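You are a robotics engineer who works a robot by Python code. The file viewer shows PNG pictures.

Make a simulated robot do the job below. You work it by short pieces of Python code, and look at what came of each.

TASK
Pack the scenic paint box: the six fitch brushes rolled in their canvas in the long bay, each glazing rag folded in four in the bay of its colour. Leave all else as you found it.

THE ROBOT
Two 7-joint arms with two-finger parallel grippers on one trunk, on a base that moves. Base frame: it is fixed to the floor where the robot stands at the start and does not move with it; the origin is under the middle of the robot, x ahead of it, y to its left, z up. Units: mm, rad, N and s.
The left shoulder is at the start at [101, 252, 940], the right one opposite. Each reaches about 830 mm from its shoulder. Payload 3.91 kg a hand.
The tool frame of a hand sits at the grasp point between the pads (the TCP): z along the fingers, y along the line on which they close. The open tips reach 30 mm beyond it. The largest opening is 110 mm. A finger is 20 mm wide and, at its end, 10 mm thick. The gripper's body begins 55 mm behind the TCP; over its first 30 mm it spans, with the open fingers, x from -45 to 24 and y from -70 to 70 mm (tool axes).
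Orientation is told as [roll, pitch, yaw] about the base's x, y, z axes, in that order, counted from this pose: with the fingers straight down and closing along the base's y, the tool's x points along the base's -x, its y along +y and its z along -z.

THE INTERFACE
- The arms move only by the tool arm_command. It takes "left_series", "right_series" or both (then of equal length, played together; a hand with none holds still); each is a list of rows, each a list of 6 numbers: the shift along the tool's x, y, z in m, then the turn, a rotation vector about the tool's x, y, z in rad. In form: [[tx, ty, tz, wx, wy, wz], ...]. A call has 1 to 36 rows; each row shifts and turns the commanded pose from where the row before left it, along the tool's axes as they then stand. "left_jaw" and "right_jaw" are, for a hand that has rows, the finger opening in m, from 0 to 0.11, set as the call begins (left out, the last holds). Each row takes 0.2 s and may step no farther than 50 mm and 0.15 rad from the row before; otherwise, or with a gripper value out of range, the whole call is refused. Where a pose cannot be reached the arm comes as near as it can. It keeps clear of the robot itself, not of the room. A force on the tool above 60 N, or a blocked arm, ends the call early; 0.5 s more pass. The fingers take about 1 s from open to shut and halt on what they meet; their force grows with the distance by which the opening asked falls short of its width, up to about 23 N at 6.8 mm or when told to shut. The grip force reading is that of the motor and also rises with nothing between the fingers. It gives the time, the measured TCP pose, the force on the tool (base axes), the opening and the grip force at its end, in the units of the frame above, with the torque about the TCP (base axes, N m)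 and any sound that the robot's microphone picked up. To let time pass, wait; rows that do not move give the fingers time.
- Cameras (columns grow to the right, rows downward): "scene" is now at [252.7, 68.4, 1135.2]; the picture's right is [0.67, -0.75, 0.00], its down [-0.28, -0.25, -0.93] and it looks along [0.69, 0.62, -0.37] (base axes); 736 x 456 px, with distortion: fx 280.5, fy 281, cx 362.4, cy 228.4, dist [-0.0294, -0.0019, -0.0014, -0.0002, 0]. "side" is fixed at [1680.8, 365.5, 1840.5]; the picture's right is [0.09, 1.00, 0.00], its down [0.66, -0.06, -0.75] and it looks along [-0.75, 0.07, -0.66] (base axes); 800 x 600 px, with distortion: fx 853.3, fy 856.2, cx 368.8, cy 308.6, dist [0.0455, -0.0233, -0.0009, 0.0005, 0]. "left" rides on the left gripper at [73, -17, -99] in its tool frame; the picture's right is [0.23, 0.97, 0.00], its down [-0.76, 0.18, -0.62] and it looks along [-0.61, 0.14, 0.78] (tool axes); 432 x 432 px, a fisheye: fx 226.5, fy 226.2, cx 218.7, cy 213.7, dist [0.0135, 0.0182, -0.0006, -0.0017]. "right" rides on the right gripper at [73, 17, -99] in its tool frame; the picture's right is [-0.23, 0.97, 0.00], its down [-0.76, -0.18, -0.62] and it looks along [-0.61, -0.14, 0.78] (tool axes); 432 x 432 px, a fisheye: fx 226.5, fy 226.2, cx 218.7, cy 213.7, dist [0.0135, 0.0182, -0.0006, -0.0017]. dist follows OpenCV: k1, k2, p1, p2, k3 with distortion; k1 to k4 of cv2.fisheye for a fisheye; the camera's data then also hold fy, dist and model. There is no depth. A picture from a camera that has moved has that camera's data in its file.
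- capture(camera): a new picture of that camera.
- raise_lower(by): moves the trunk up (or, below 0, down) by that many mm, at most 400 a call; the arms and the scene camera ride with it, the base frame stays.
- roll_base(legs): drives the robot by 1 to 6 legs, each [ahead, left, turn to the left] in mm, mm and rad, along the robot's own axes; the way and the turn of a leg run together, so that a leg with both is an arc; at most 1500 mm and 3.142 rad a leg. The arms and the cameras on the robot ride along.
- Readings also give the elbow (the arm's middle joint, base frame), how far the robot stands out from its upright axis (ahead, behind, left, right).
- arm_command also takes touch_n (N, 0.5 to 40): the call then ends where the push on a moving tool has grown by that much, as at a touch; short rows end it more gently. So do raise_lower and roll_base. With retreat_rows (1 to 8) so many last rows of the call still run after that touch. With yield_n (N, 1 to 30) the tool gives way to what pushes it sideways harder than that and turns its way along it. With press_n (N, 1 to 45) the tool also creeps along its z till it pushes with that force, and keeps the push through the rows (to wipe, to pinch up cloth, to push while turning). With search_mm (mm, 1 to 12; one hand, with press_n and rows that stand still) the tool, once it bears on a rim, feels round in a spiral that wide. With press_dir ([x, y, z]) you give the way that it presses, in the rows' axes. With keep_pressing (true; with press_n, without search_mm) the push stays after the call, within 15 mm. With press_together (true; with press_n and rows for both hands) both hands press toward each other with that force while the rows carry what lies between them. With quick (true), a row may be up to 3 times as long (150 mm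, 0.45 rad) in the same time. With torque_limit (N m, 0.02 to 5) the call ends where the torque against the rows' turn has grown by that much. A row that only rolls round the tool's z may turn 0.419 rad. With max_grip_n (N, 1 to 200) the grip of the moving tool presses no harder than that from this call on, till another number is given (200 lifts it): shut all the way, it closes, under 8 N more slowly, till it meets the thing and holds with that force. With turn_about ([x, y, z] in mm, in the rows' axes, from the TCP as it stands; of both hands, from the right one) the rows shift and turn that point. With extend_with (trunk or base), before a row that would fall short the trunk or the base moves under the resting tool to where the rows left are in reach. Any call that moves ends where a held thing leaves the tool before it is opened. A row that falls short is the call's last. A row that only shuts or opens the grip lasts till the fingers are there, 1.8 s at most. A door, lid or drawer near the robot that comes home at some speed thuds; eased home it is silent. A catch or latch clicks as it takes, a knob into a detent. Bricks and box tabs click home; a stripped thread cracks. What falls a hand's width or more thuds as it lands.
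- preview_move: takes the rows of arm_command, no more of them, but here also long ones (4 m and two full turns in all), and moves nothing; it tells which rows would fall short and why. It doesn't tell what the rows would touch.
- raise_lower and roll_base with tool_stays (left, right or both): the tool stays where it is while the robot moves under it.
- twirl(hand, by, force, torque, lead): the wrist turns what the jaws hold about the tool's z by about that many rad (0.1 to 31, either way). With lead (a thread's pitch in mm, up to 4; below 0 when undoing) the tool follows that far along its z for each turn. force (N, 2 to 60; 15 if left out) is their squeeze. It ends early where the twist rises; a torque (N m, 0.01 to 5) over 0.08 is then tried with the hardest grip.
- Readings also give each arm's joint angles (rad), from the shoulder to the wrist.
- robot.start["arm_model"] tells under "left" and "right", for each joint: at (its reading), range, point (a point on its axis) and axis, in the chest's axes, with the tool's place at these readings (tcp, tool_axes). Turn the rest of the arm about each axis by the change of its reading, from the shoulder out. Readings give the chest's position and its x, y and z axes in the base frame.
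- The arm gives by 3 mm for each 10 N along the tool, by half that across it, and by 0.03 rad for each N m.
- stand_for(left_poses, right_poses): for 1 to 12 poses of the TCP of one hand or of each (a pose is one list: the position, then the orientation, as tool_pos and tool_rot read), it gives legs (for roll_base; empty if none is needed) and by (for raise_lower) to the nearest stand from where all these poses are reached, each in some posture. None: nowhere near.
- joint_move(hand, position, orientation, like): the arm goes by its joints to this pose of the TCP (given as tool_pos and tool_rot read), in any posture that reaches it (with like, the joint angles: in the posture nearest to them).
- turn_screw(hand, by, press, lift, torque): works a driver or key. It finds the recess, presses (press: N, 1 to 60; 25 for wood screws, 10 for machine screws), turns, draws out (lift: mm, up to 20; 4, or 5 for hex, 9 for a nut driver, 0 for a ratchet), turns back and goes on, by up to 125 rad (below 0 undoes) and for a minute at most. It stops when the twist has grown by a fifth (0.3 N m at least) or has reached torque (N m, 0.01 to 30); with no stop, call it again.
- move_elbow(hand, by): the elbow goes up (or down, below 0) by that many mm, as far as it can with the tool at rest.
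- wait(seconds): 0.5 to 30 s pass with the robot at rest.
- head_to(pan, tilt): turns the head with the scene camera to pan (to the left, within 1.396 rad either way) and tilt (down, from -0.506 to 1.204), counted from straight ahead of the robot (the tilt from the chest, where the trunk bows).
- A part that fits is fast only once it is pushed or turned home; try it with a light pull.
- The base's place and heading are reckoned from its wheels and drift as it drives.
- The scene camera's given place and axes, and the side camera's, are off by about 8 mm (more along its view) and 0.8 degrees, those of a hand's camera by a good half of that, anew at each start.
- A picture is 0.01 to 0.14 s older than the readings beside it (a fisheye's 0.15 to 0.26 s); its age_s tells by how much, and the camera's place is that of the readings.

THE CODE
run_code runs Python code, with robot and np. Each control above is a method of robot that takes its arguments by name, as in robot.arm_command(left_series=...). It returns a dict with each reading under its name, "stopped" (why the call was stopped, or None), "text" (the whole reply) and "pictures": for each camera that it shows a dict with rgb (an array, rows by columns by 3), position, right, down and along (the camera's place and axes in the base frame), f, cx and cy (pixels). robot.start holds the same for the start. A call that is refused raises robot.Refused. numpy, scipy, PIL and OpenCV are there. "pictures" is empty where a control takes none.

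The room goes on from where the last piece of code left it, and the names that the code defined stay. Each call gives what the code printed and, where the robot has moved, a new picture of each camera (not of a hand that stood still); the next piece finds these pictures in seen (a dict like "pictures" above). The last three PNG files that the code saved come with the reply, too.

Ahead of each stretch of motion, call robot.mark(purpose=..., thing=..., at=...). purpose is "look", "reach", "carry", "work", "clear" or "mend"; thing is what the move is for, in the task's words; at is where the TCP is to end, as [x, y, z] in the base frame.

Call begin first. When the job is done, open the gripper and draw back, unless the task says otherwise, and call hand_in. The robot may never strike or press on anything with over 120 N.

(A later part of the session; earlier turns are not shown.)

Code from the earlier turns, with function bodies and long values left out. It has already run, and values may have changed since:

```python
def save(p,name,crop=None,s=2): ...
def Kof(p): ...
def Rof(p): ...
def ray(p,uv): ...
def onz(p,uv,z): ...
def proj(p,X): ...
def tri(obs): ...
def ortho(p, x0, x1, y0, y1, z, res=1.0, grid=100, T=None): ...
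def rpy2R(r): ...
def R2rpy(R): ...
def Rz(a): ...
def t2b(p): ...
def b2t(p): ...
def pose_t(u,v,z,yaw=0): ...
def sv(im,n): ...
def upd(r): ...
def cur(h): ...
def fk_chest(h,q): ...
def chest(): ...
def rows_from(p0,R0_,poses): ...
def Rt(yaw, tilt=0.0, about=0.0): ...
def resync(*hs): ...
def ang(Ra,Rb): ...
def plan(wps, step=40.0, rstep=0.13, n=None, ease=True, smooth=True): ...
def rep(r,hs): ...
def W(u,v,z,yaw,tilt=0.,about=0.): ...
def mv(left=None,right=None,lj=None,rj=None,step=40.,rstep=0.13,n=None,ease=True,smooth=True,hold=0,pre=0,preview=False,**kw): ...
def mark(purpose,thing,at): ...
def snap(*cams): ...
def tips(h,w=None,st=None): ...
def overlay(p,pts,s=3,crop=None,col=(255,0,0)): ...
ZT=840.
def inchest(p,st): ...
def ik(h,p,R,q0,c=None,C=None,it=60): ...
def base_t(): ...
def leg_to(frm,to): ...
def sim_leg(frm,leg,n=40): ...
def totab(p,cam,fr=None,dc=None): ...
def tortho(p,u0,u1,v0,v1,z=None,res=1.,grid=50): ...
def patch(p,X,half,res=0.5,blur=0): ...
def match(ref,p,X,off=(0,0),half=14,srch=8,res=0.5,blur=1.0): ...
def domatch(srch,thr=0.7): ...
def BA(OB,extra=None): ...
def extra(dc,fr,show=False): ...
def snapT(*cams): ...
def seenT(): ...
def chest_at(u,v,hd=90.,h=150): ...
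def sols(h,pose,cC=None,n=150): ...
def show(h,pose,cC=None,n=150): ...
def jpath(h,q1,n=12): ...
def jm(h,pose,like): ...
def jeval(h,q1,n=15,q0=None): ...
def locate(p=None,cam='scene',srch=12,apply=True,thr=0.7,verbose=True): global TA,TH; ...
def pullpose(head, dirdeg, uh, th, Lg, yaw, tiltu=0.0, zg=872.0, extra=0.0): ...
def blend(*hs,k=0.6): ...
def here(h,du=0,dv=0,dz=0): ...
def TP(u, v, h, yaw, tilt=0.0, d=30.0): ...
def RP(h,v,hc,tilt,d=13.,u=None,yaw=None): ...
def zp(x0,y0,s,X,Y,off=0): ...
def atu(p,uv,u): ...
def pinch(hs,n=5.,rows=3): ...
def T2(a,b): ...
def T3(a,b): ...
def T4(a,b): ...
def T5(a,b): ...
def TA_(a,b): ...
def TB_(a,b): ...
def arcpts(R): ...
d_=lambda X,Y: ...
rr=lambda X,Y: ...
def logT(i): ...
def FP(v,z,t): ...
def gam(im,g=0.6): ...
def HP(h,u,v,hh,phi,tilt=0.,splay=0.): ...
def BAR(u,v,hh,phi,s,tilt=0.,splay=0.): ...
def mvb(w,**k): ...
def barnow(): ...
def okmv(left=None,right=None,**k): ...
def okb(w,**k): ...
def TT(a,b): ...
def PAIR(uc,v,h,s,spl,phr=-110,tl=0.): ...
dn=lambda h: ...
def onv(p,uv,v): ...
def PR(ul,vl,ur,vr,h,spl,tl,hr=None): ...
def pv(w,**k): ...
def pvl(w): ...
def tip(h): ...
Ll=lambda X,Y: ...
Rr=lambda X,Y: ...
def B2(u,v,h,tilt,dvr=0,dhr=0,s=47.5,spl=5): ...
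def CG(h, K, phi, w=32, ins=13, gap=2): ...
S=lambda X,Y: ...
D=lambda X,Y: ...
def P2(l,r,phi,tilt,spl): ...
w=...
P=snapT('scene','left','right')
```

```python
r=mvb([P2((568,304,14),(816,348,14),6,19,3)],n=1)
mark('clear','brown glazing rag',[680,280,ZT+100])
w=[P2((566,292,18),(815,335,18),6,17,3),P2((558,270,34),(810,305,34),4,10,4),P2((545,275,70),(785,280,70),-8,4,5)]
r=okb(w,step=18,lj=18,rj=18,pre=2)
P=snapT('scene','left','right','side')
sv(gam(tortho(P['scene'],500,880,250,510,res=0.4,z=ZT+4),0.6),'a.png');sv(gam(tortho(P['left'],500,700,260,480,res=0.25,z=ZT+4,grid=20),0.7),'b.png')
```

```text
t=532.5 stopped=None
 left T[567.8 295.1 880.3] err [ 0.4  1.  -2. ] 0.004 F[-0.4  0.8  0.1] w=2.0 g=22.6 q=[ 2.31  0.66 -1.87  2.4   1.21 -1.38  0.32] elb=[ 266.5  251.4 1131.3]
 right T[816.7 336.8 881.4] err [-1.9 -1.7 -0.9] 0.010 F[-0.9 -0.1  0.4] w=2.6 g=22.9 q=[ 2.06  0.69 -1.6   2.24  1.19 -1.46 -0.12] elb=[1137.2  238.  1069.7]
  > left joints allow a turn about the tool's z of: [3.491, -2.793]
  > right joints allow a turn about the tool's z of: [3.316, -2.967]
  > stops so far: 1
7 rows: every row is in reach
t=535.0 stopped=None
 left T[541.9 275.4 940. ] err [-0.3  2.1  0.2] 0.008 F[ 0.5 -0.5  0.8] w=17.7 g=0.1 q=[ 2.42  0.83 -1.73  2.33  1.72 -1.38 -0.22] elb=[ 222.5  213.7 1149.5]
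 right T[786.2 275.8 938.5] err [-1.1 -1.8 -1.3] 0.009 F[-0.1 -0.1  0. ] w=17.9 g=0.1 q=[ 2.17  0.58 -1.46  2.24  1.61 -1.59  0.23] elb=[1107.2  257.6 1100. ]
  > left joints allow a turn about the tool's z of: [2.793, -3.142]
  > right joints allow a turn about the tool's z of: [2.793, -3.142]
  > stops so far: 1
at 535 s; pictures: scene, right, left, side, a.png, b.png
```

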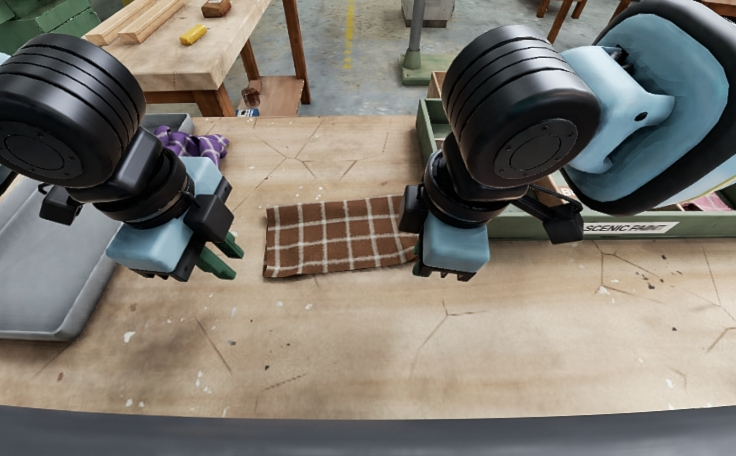

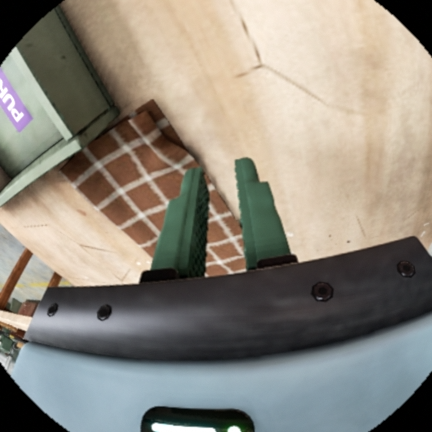

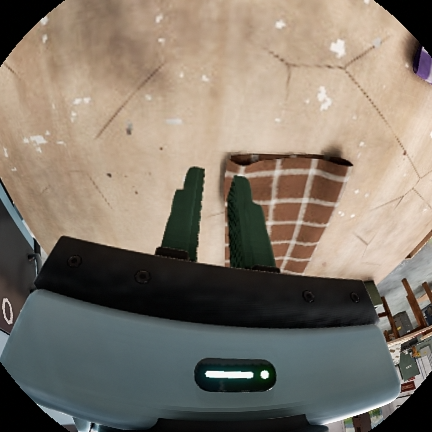

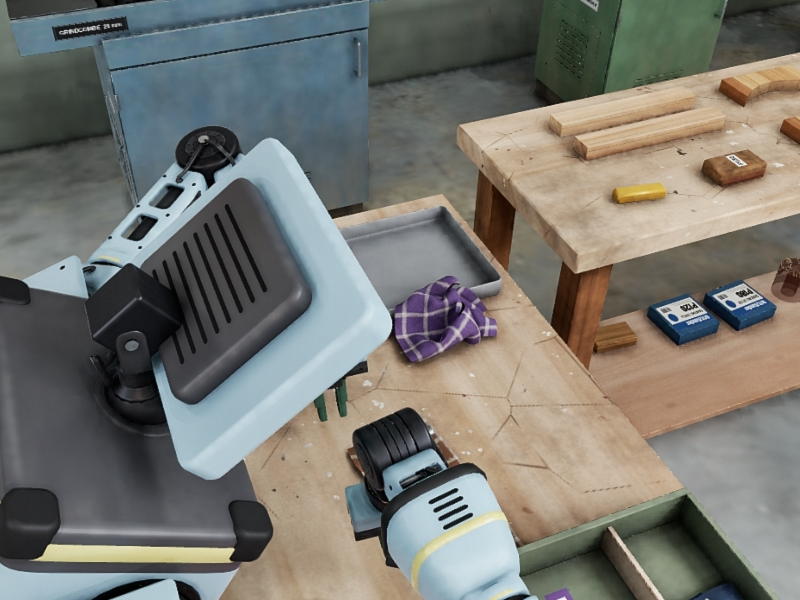

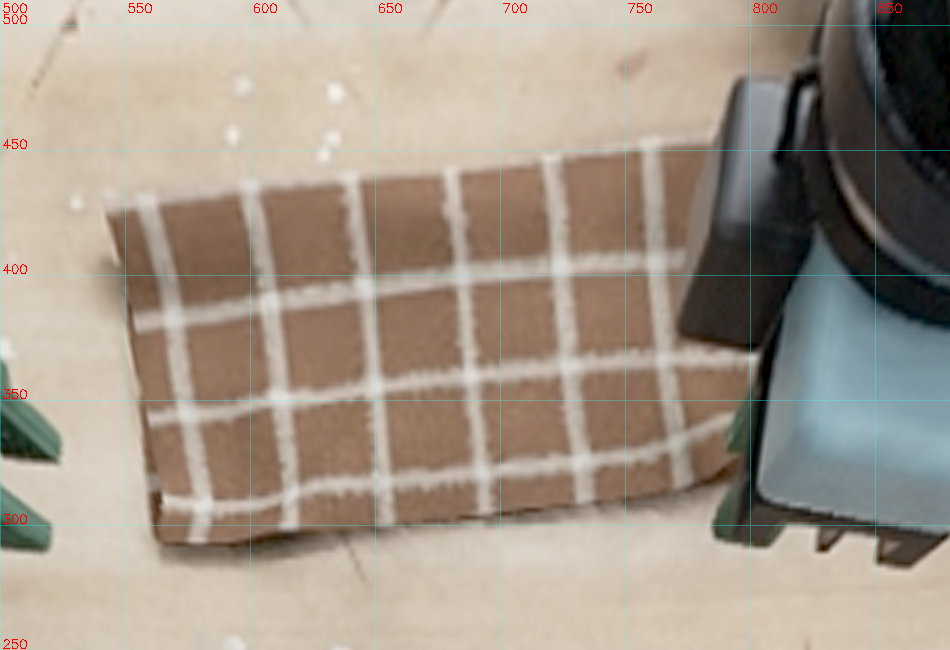

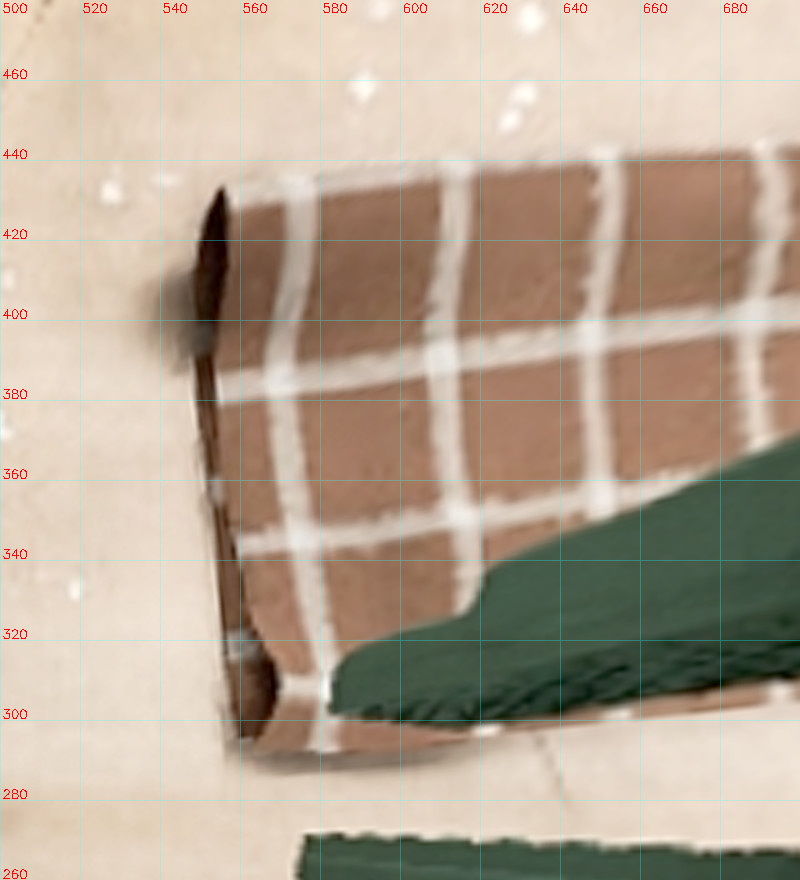

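```python
mark('reach','brown glazing rag',[566,361,ZT+40])
ap=[(HP('left',545,350,80,-48,4,7),HP('right',690,290,78,-55,4,5)),BAR(567,361,52,-84,48,6,5),BAR(566,361,16,-84,48,6,4)]
r=okb(ap,lj=40,rj=40)
P=snapT('left','right')
sv(gam(np.hstack([overlay(P['left'],None,4,(110,90,330,270)),overlay(P['right'],None,4,(110,90,330,270))]),0.7),'a.png')
sv(gam(np.hstack([tortho(P['left'],510,630,270,450,res=0.25,z=ZT+3,grid=20),tortho(P['right'],510,630,270,450,res=0.25,z=ZT+3,grid=20)]),0.8),'b.png');print(tip('left'),tip('right'))
```

```text
14 rows: every row is in reach
t=538.3 stopped=None
 left T[558.7 412.2 882.3] err [ 1.   1.7 -3.5] 0.008 F[ 0.5  0.2 -0.1] w=39.8 g=0.1 q=[ 2.17  0.62 -1.69  1.72  1.72 -1.41 -1.94] elb=[ 275.3  261.6 1096.6]
 right T[566.2 310.4 882.8] err [-1.9 -0.4 -3. ] 0.009 F[-0.5 -0.   0.4] w=39.8 g=0.0 q=[ 2.14 -0.2  -1.64  1.46  1.54 -1.61  1.54] elb=[ 853.4  286.6 1091.1]
  > left joints allow a turn about the tool's z of: [1.047, -5.236]
  > right joints allow a turn about the tool's z of: [1.396, -4.538]
  > stops so far: 1
[561.9 410.3  12.5] [569.3 312.8  13.1]
at 538 s; pictures: scene, right, left, side, a.png, b.png
```

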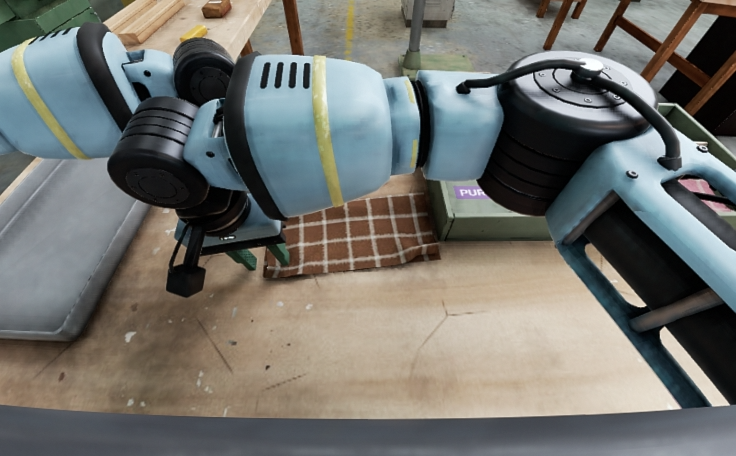

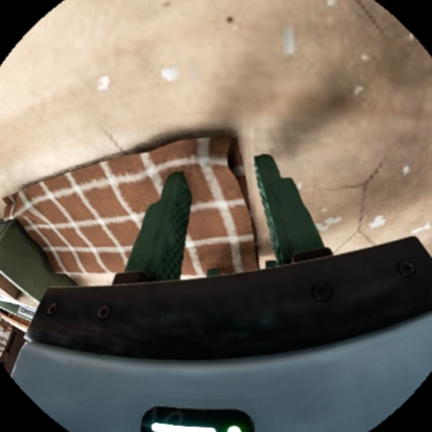

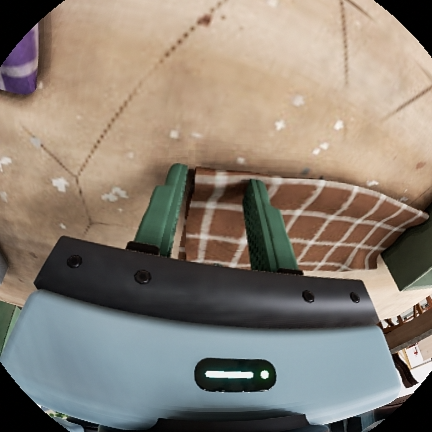

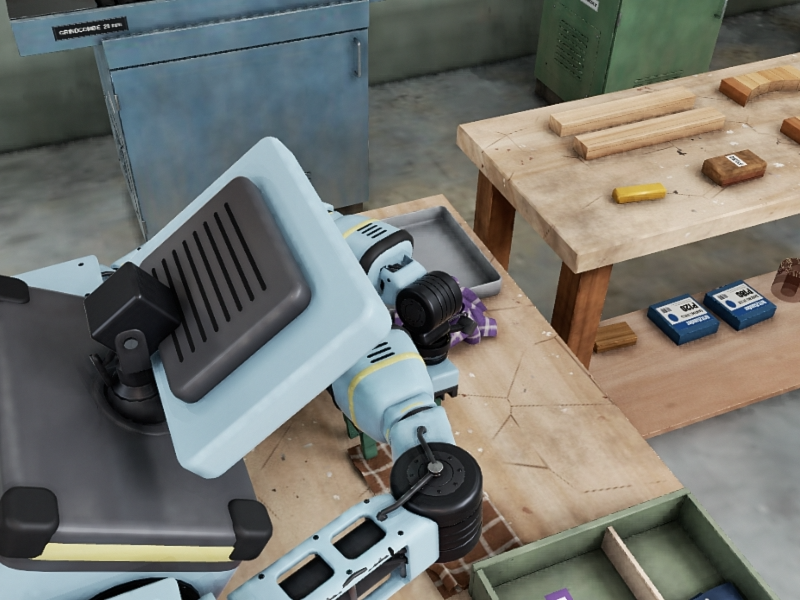

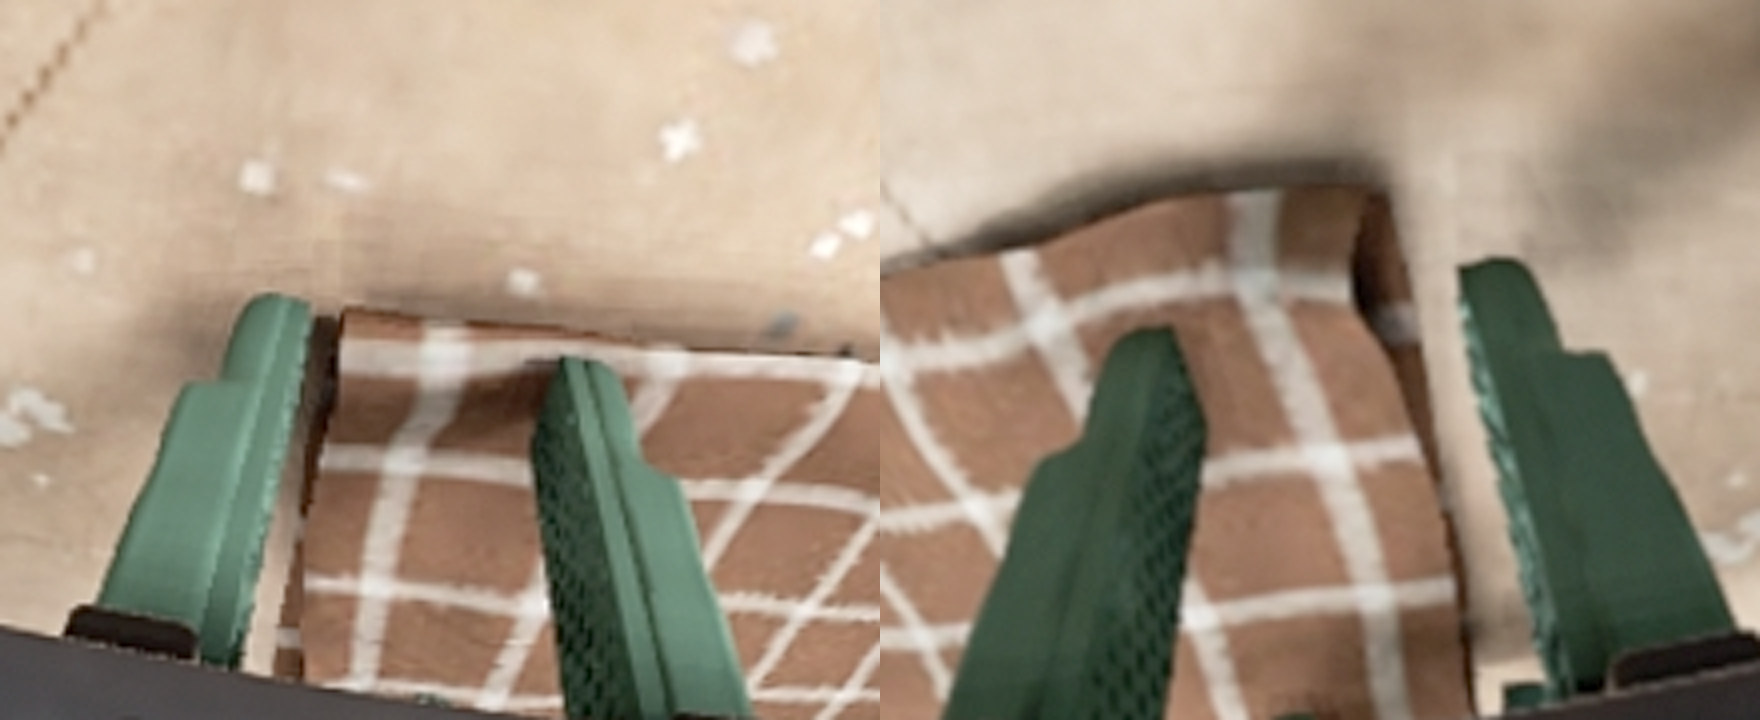

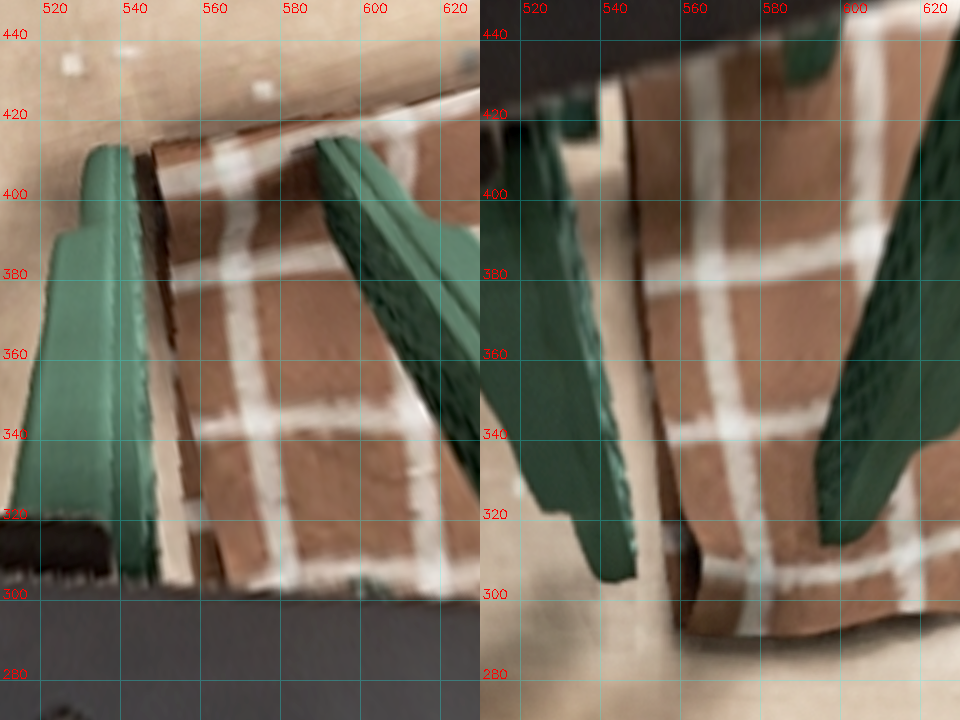

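```python
mark('reach','brown glazing rag',[582,361,ZT+35])
r=mv(left=[HP('left',560.5,405.5,8,-84,6,4)],right=[HP('right',572,311.5,7.5,-84,6,4)],n=1,hold=3,press_n=5)
a,b=tip('left'),tip('right');print(a,b)
P0=snapT('left','right')
sv(gam(np.hstack([overlay(P0['left'],None,4,(110,90,330,270)),overlay(P0['right'],None,4,(110,90,330,270))]),0.7),'a.png')
```

```text
t=539.2 stopped=None
 left T[558.2 410.1 873.9] err [ 1.1  2.8 -3.9] 0.005 F[0.4 0.5 5.5] w=39.8 g=0.0 q=[ 2.16  0.62 -1.7   1.73  1.7  -1.4  -1.93] elb=[ 275.5  261.4 1091.3]
 right T[566.6 308.6 873.5] err [-2.5 -0.5 -3.8] 0.004 F[0.5 1.6 5.3] w=39.3 g=0.1 q=[ 2.13 -0.19 -1.65  1.47  1.52 -1.59  1.55] elb=[ 857.6  286.9 1083. ]
  > left joints allow a turn about the tool's z of: [1.047, -5.236]
  > right joints allow a turn about the tool's z of: [1.396, -4.538]
  > stops so far: 1
  resync left
  resync right
[561.5 408.2   4.1] [569.4 310.9   3.7]
at 539 s; pictures: scene, right, left, side, a.png
```

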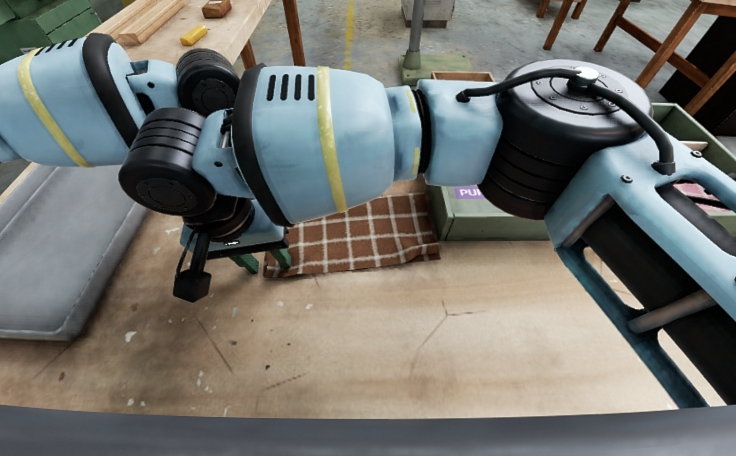

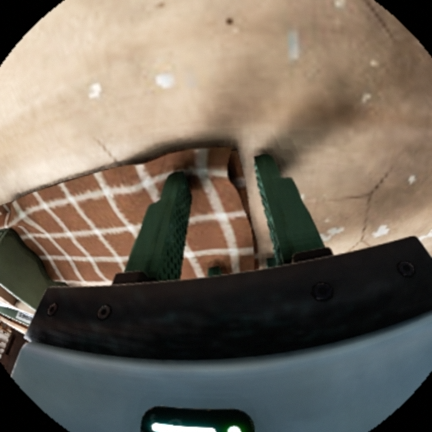

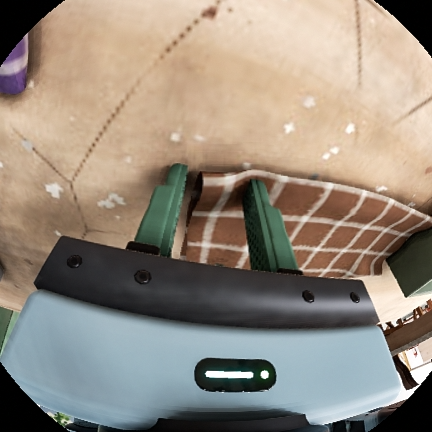

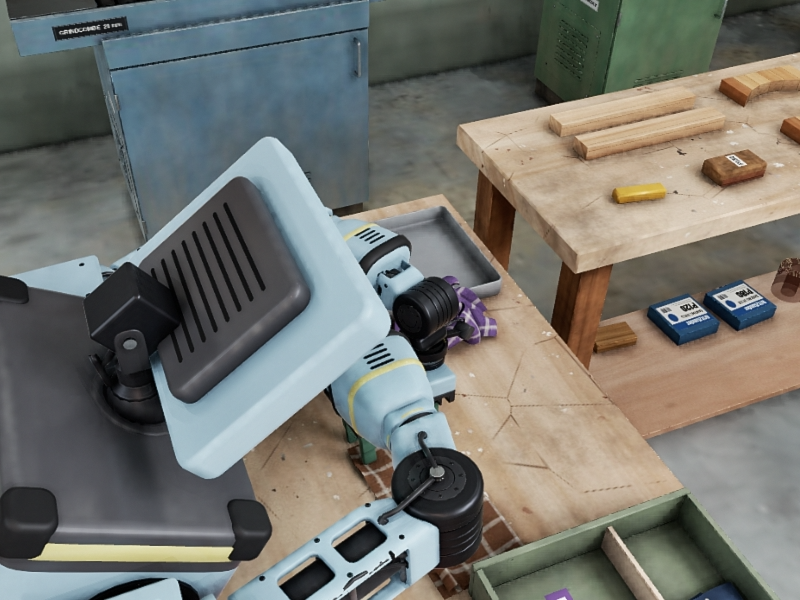

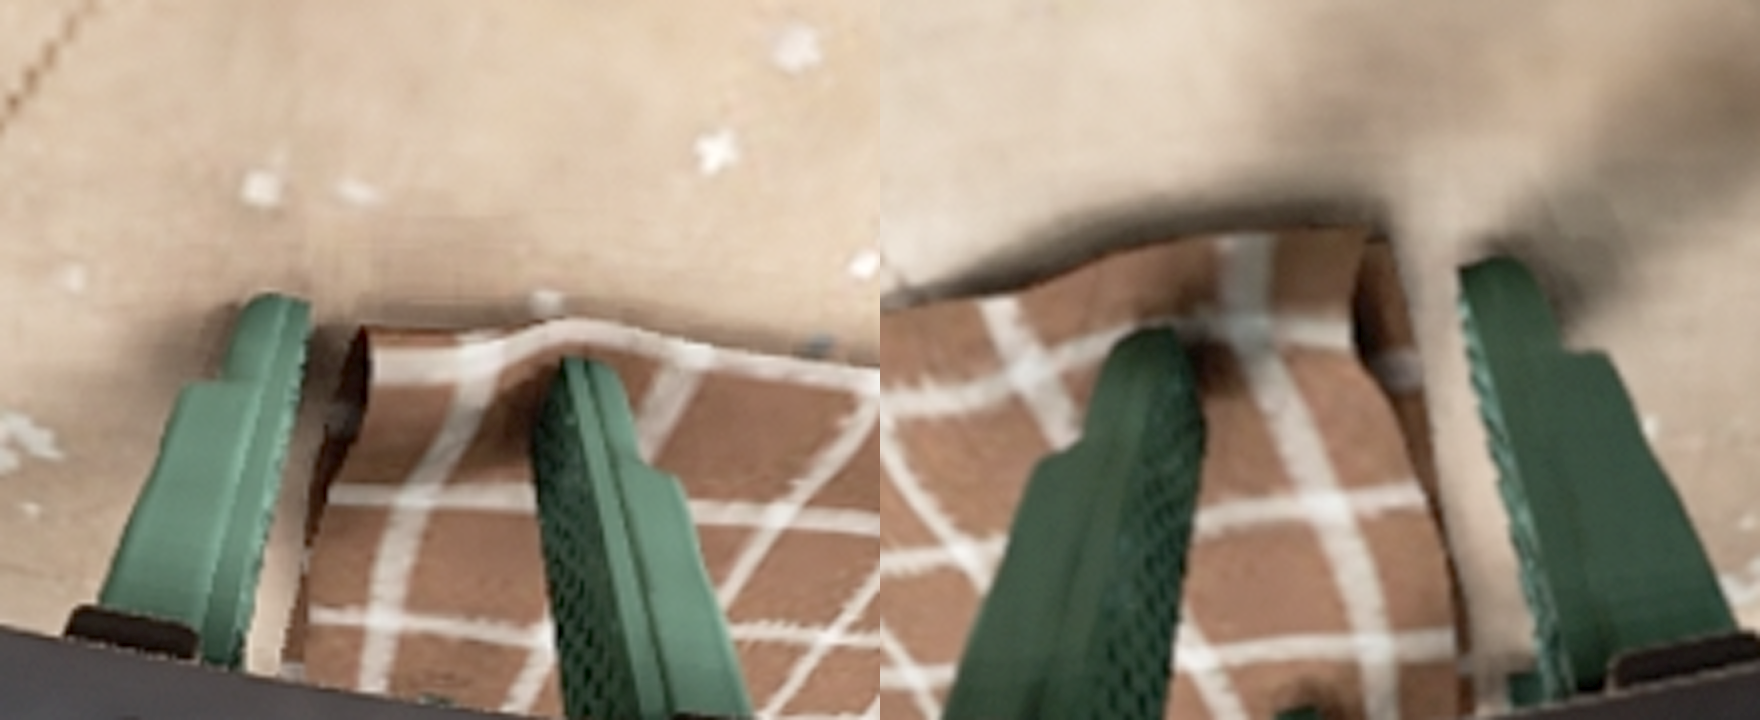

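```python
e=np.array([np.cos(np.radians(6)),np.sin(np.radians(6))])
r=mv(left=[HP('left',*(a[:2]+17*e),3.5,-84,11,4)],right=[HP('right',*(b[:2]+16*e),3.3,-84,11,4)],n=1,hold=3,press_n=5,lj=0,rj=0)
print(tip('left'),tip('right'))
P=snapT('left','right')
sv(gam(np.hstack([overlay(P['left'],None,5,(130,100,310,250)),overlay(P['right'],None,5,(130,100,310,250))]),0.7),'a.png')
```

```text
t=540.2 stopped=None
 left T[572.3 410.5 874.1] err [-0.2 -1.   1.2] 0.006 F[-1.4  0.1  4.7] w=2.6 g=23.6 q=[ 2.12  0.63 -1.66  1.74  1.71 -1.33 -1.95] elb=[ 271.   260.  1085.7]
 right T[580.8 309.4 874.7] err [ 0.9 -0.5  2. ] 0.007 F[-0.6 -0.2  5.1] w=2.0 g=23.2 q=[ 2.14 -0.21 -1.67  1.45  1.54 -1.66  1.54] elb=[ 852.6  288.2 1088.6]
  > left joints allow a turn about the tool's z of: [1.047, -5.236]
  > right joints allow a turn about the tool's z of: [1.396, -3.316]
  > stops so far: 1
  resync left
  resync right
[578.3 409.1   4.7] [586.5 312.1   5.4]
at 540 s; pictures: scene, right, left, side, a.png
```

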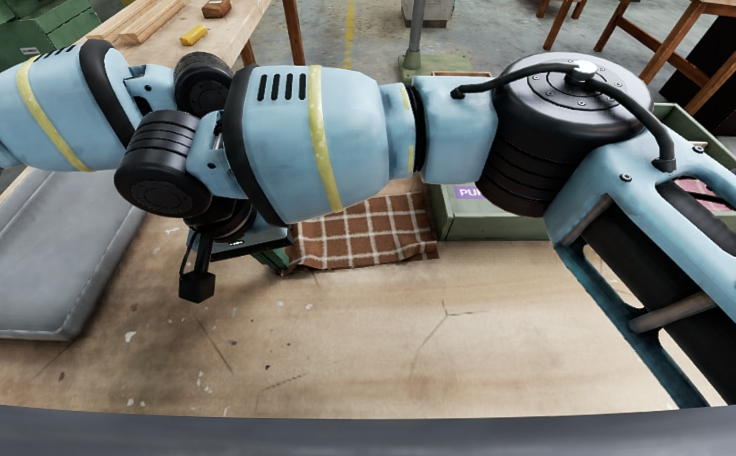

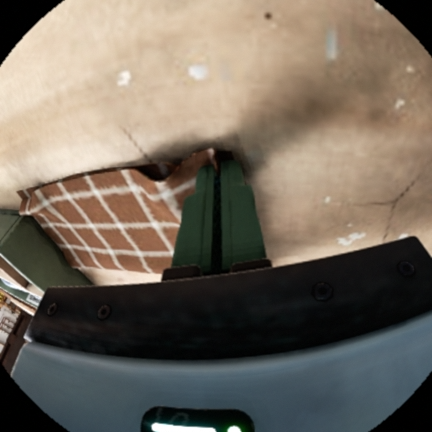

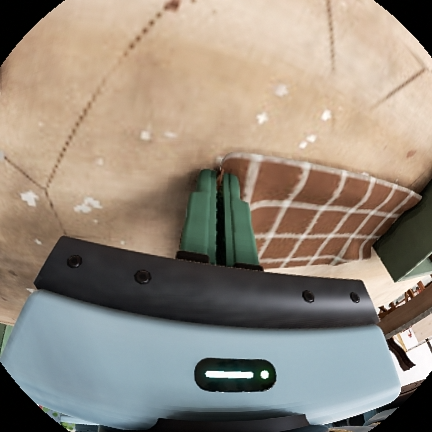

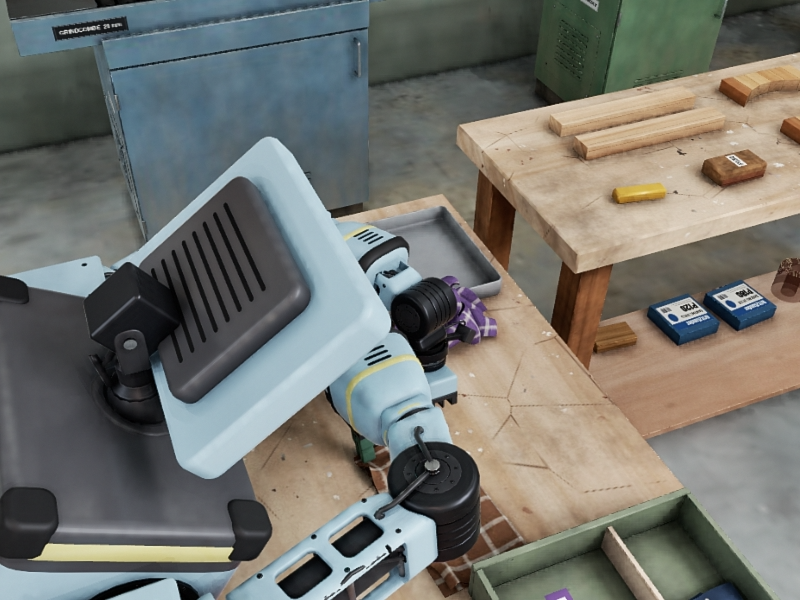

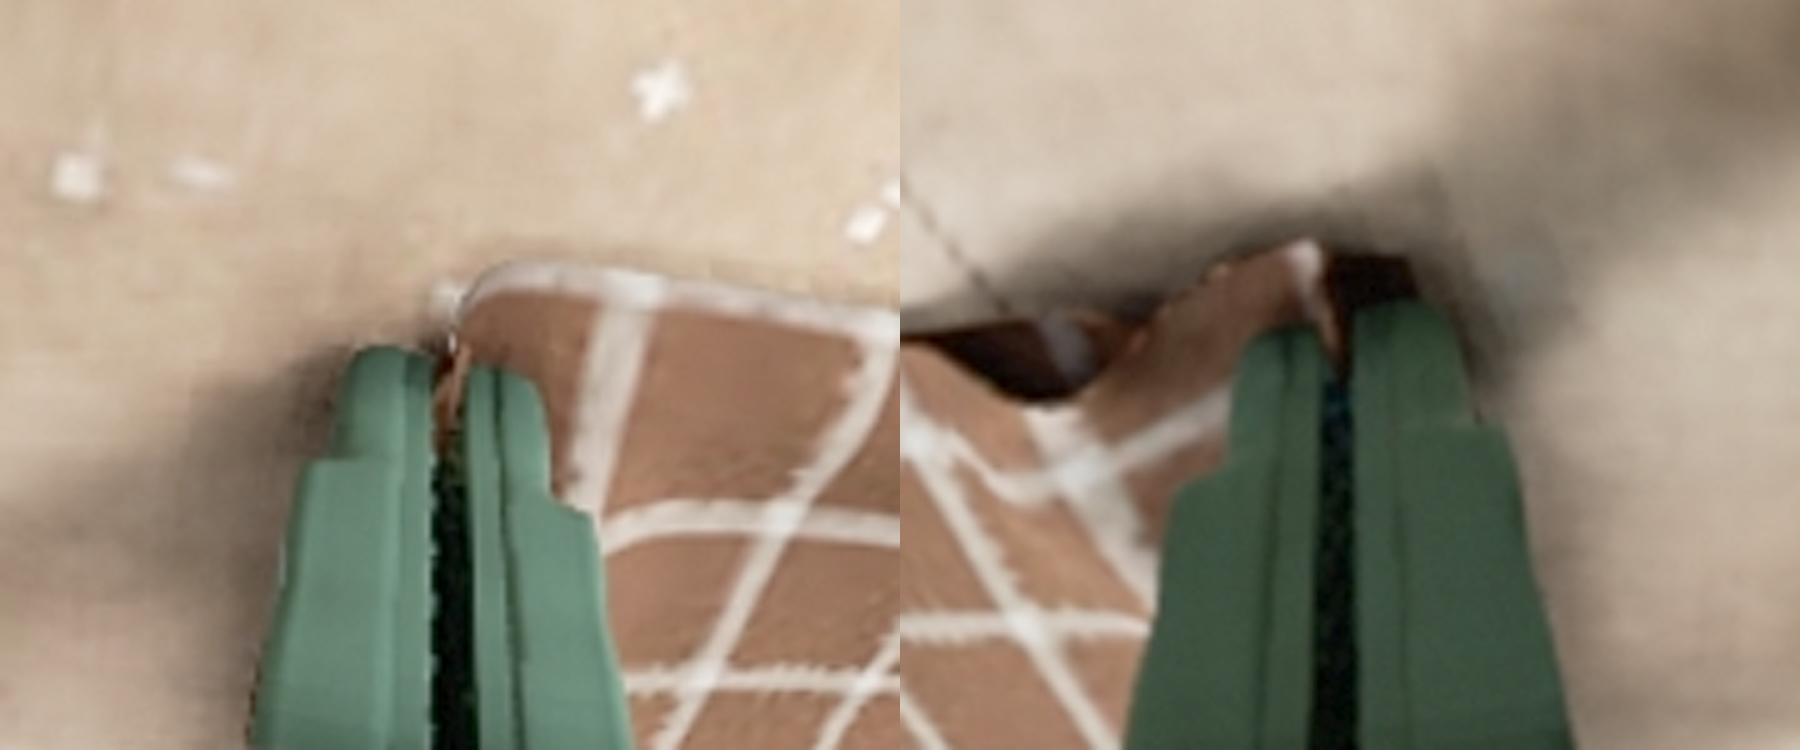

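```python
mark('carry','brown glazing rag',[590,361,ZT+70])
r=okb([BAR(586,361,40,-85.2,48,11,4)],step=20)
P=snapT('left','right','scene')
sv(gam(np.hstack([overlay(P['left'],None,4,(110,80,330,260)),overlay(P['right'],None,4,(110,80,330,260))]),0.6),'a.png');sv(gam(overlay(P['scene'],None,6,(230,190,450,300)),0.6),'b.png')
```

```text
3 rows: every row is in reach
t=541.3 stopped=None
 left T[576.2 411.4 906.3] err [ 0.1  1.  -3.1] 0.007 F[-0.9  0.4  0.3] w=2.6 g=22.9 q=[ 2.17  0.62 -1.62  1.73  1.75 -1.4  -1.95] elb=[ 275.4  258.8 1096.2]
 right T[585.1 310.7 907.8] err [ 0.6  0.1 -1.6] 0.001 F[-0.2 -0.6  0. ] w=2.0 g=23.2 q=[ 2.19 -0.19 -1.61  1.47  1.58 -1.71  1.55] elb=[ 857.8  289.2 1107.8]
  > left joints allow a turn about the tool's z of: [1.047, -5.411]
  > right joints allow a turn about the tool's z of: [1.396, -3.316]
  > stops so far: 1
at 541 s; pictures: scene, right, left, side, a.png, b.png
```

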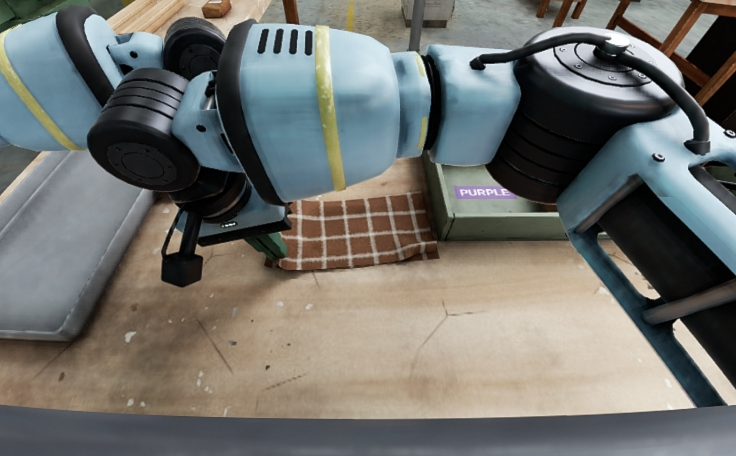

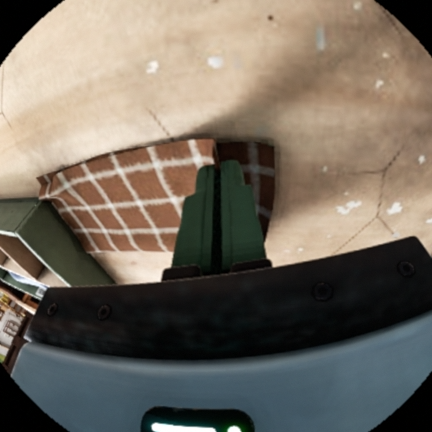

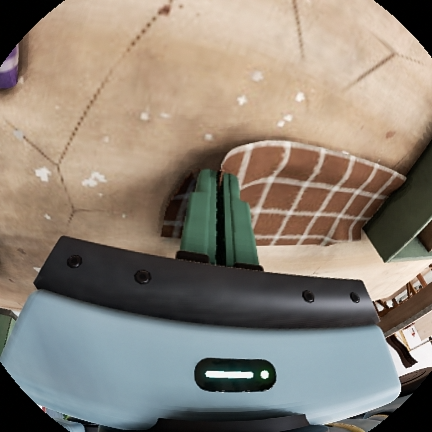

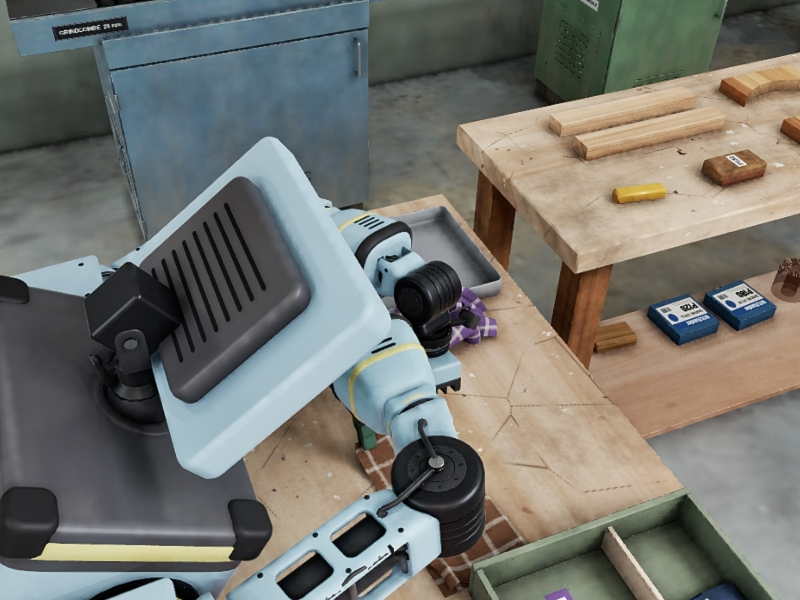

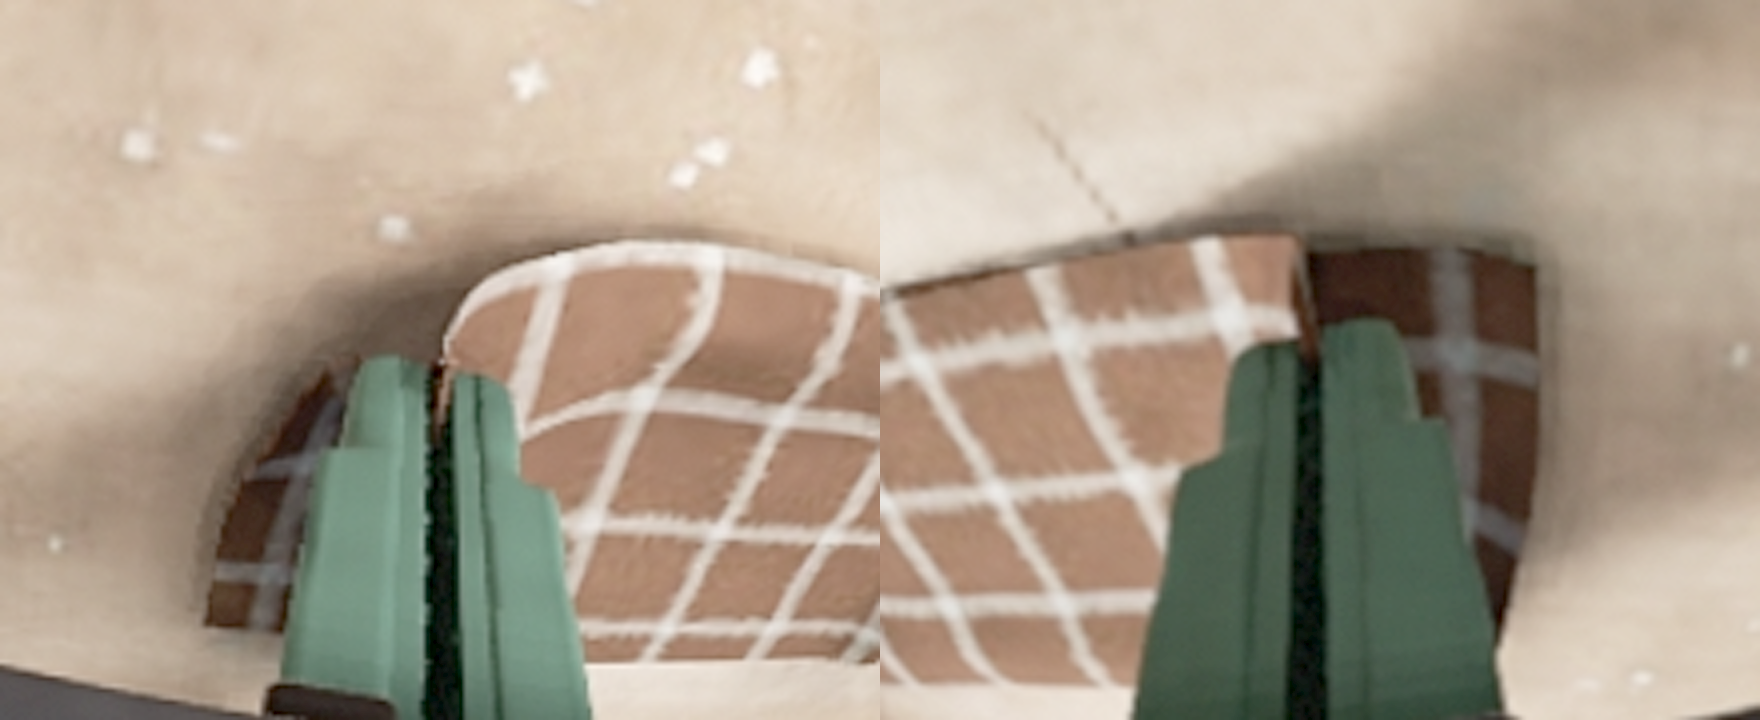

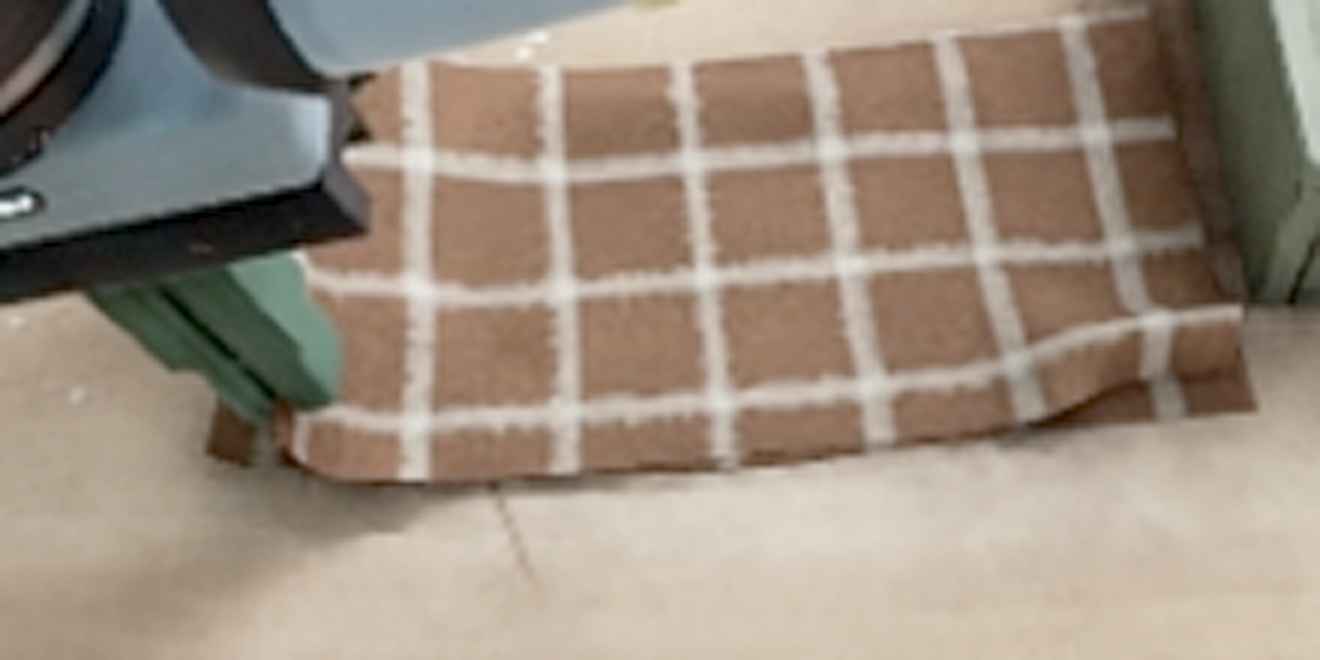

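```python
sv(gam(np.hstack([tortho(P['left'],520,640,270,450,res=0.25,z=ZT+2,grid=20),tortho(P['right'],520,640,270,450,res=0.25,z=ZT+2,grid=20),tortho(P['scene'],520,640,270,450,res=0.25,z=ZT+2,grid=20)]),0.55),'b.png');print(tip('left'),tip('right'))
```

```text
[581.9 409.7  36.9] [590.7 313.2  38.4]
at 541 s; pictures: b.png
```

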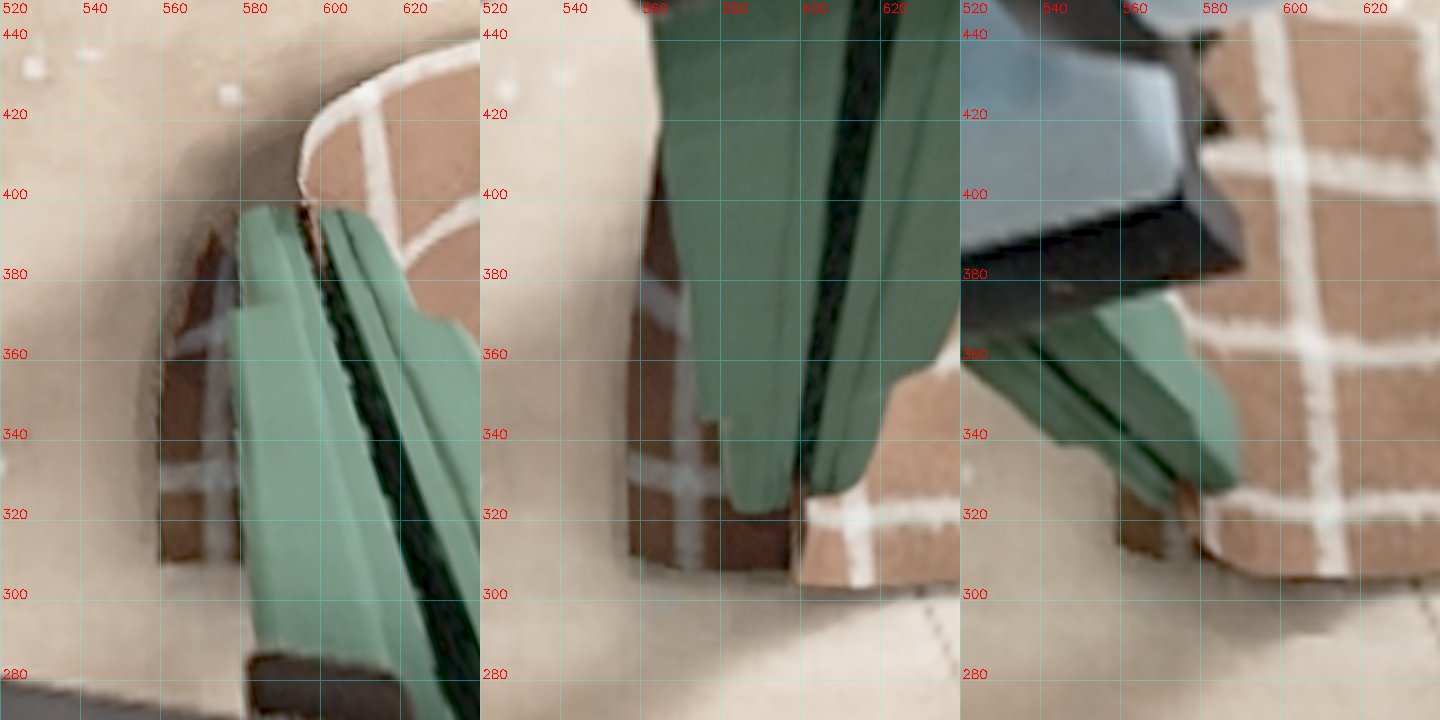

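```python
mark('mend','brown glazing rag',[583,361,ZT+40])
r=okmv(left=[HP('left',577,407,10,-85,11,4)],right=[HP('right',586,313,12,-85,6,4)],step=14)
P=snapT('left','right','scene')
sv(gam(np.hstack([overlay(P['left'],None,4,(110,80,330,260)),overlay(P['right'],None,4,(110,80,330,260))]),0.6),'a.png')
sv(gam(np.hstack([tortho(P['left'],520,640,270,450,res=0.25,z=ZT+2,grid=20),tortho(P['right'],520,640,270,450,res=0.25,z=ZT+2,grid=20),tortho(P['scene'],520,640,270,450,res=0.25,z=ZT+2,grid=20)]),0.55),'b.png');print(tip('left'),tip('right'))
```

```text
4 rows: every row is in reach
t=542.4 stopped=None
 left T[570.9 408.8 877.9] err [-0.2  0.2 -1.5] 0.007 F[-0.9  0.6  0.7] w=2.6 g=22.7 q=[ 2.12  0.64 -1.64  1.75  1.7  -1.36 -1.96] elb=[ 274.5  258.3 1085.3]
 right T[582.4 309.7 878.7] err [-0.7 -1.  -3.1] 0.003 F[-0.3  0.2  0.2] w=2.0 g=23.1 q=[ 2.12 -0.15 -1.63  1.52  1.51 -1.62  1.57] elb=[ 871.3  290.7 1085.5]
  > left joints allow a turn about the tool's z of: [1.047, -5.236]
  > right joints allow a turn about the tool's z of: [1.396, -3.142]
  > stops so far: 1
[576.6 407.1   8.5] [585.4 312.    8.9]
at 542 s; pictures: scene, right, left, side, a.png, b.png
```

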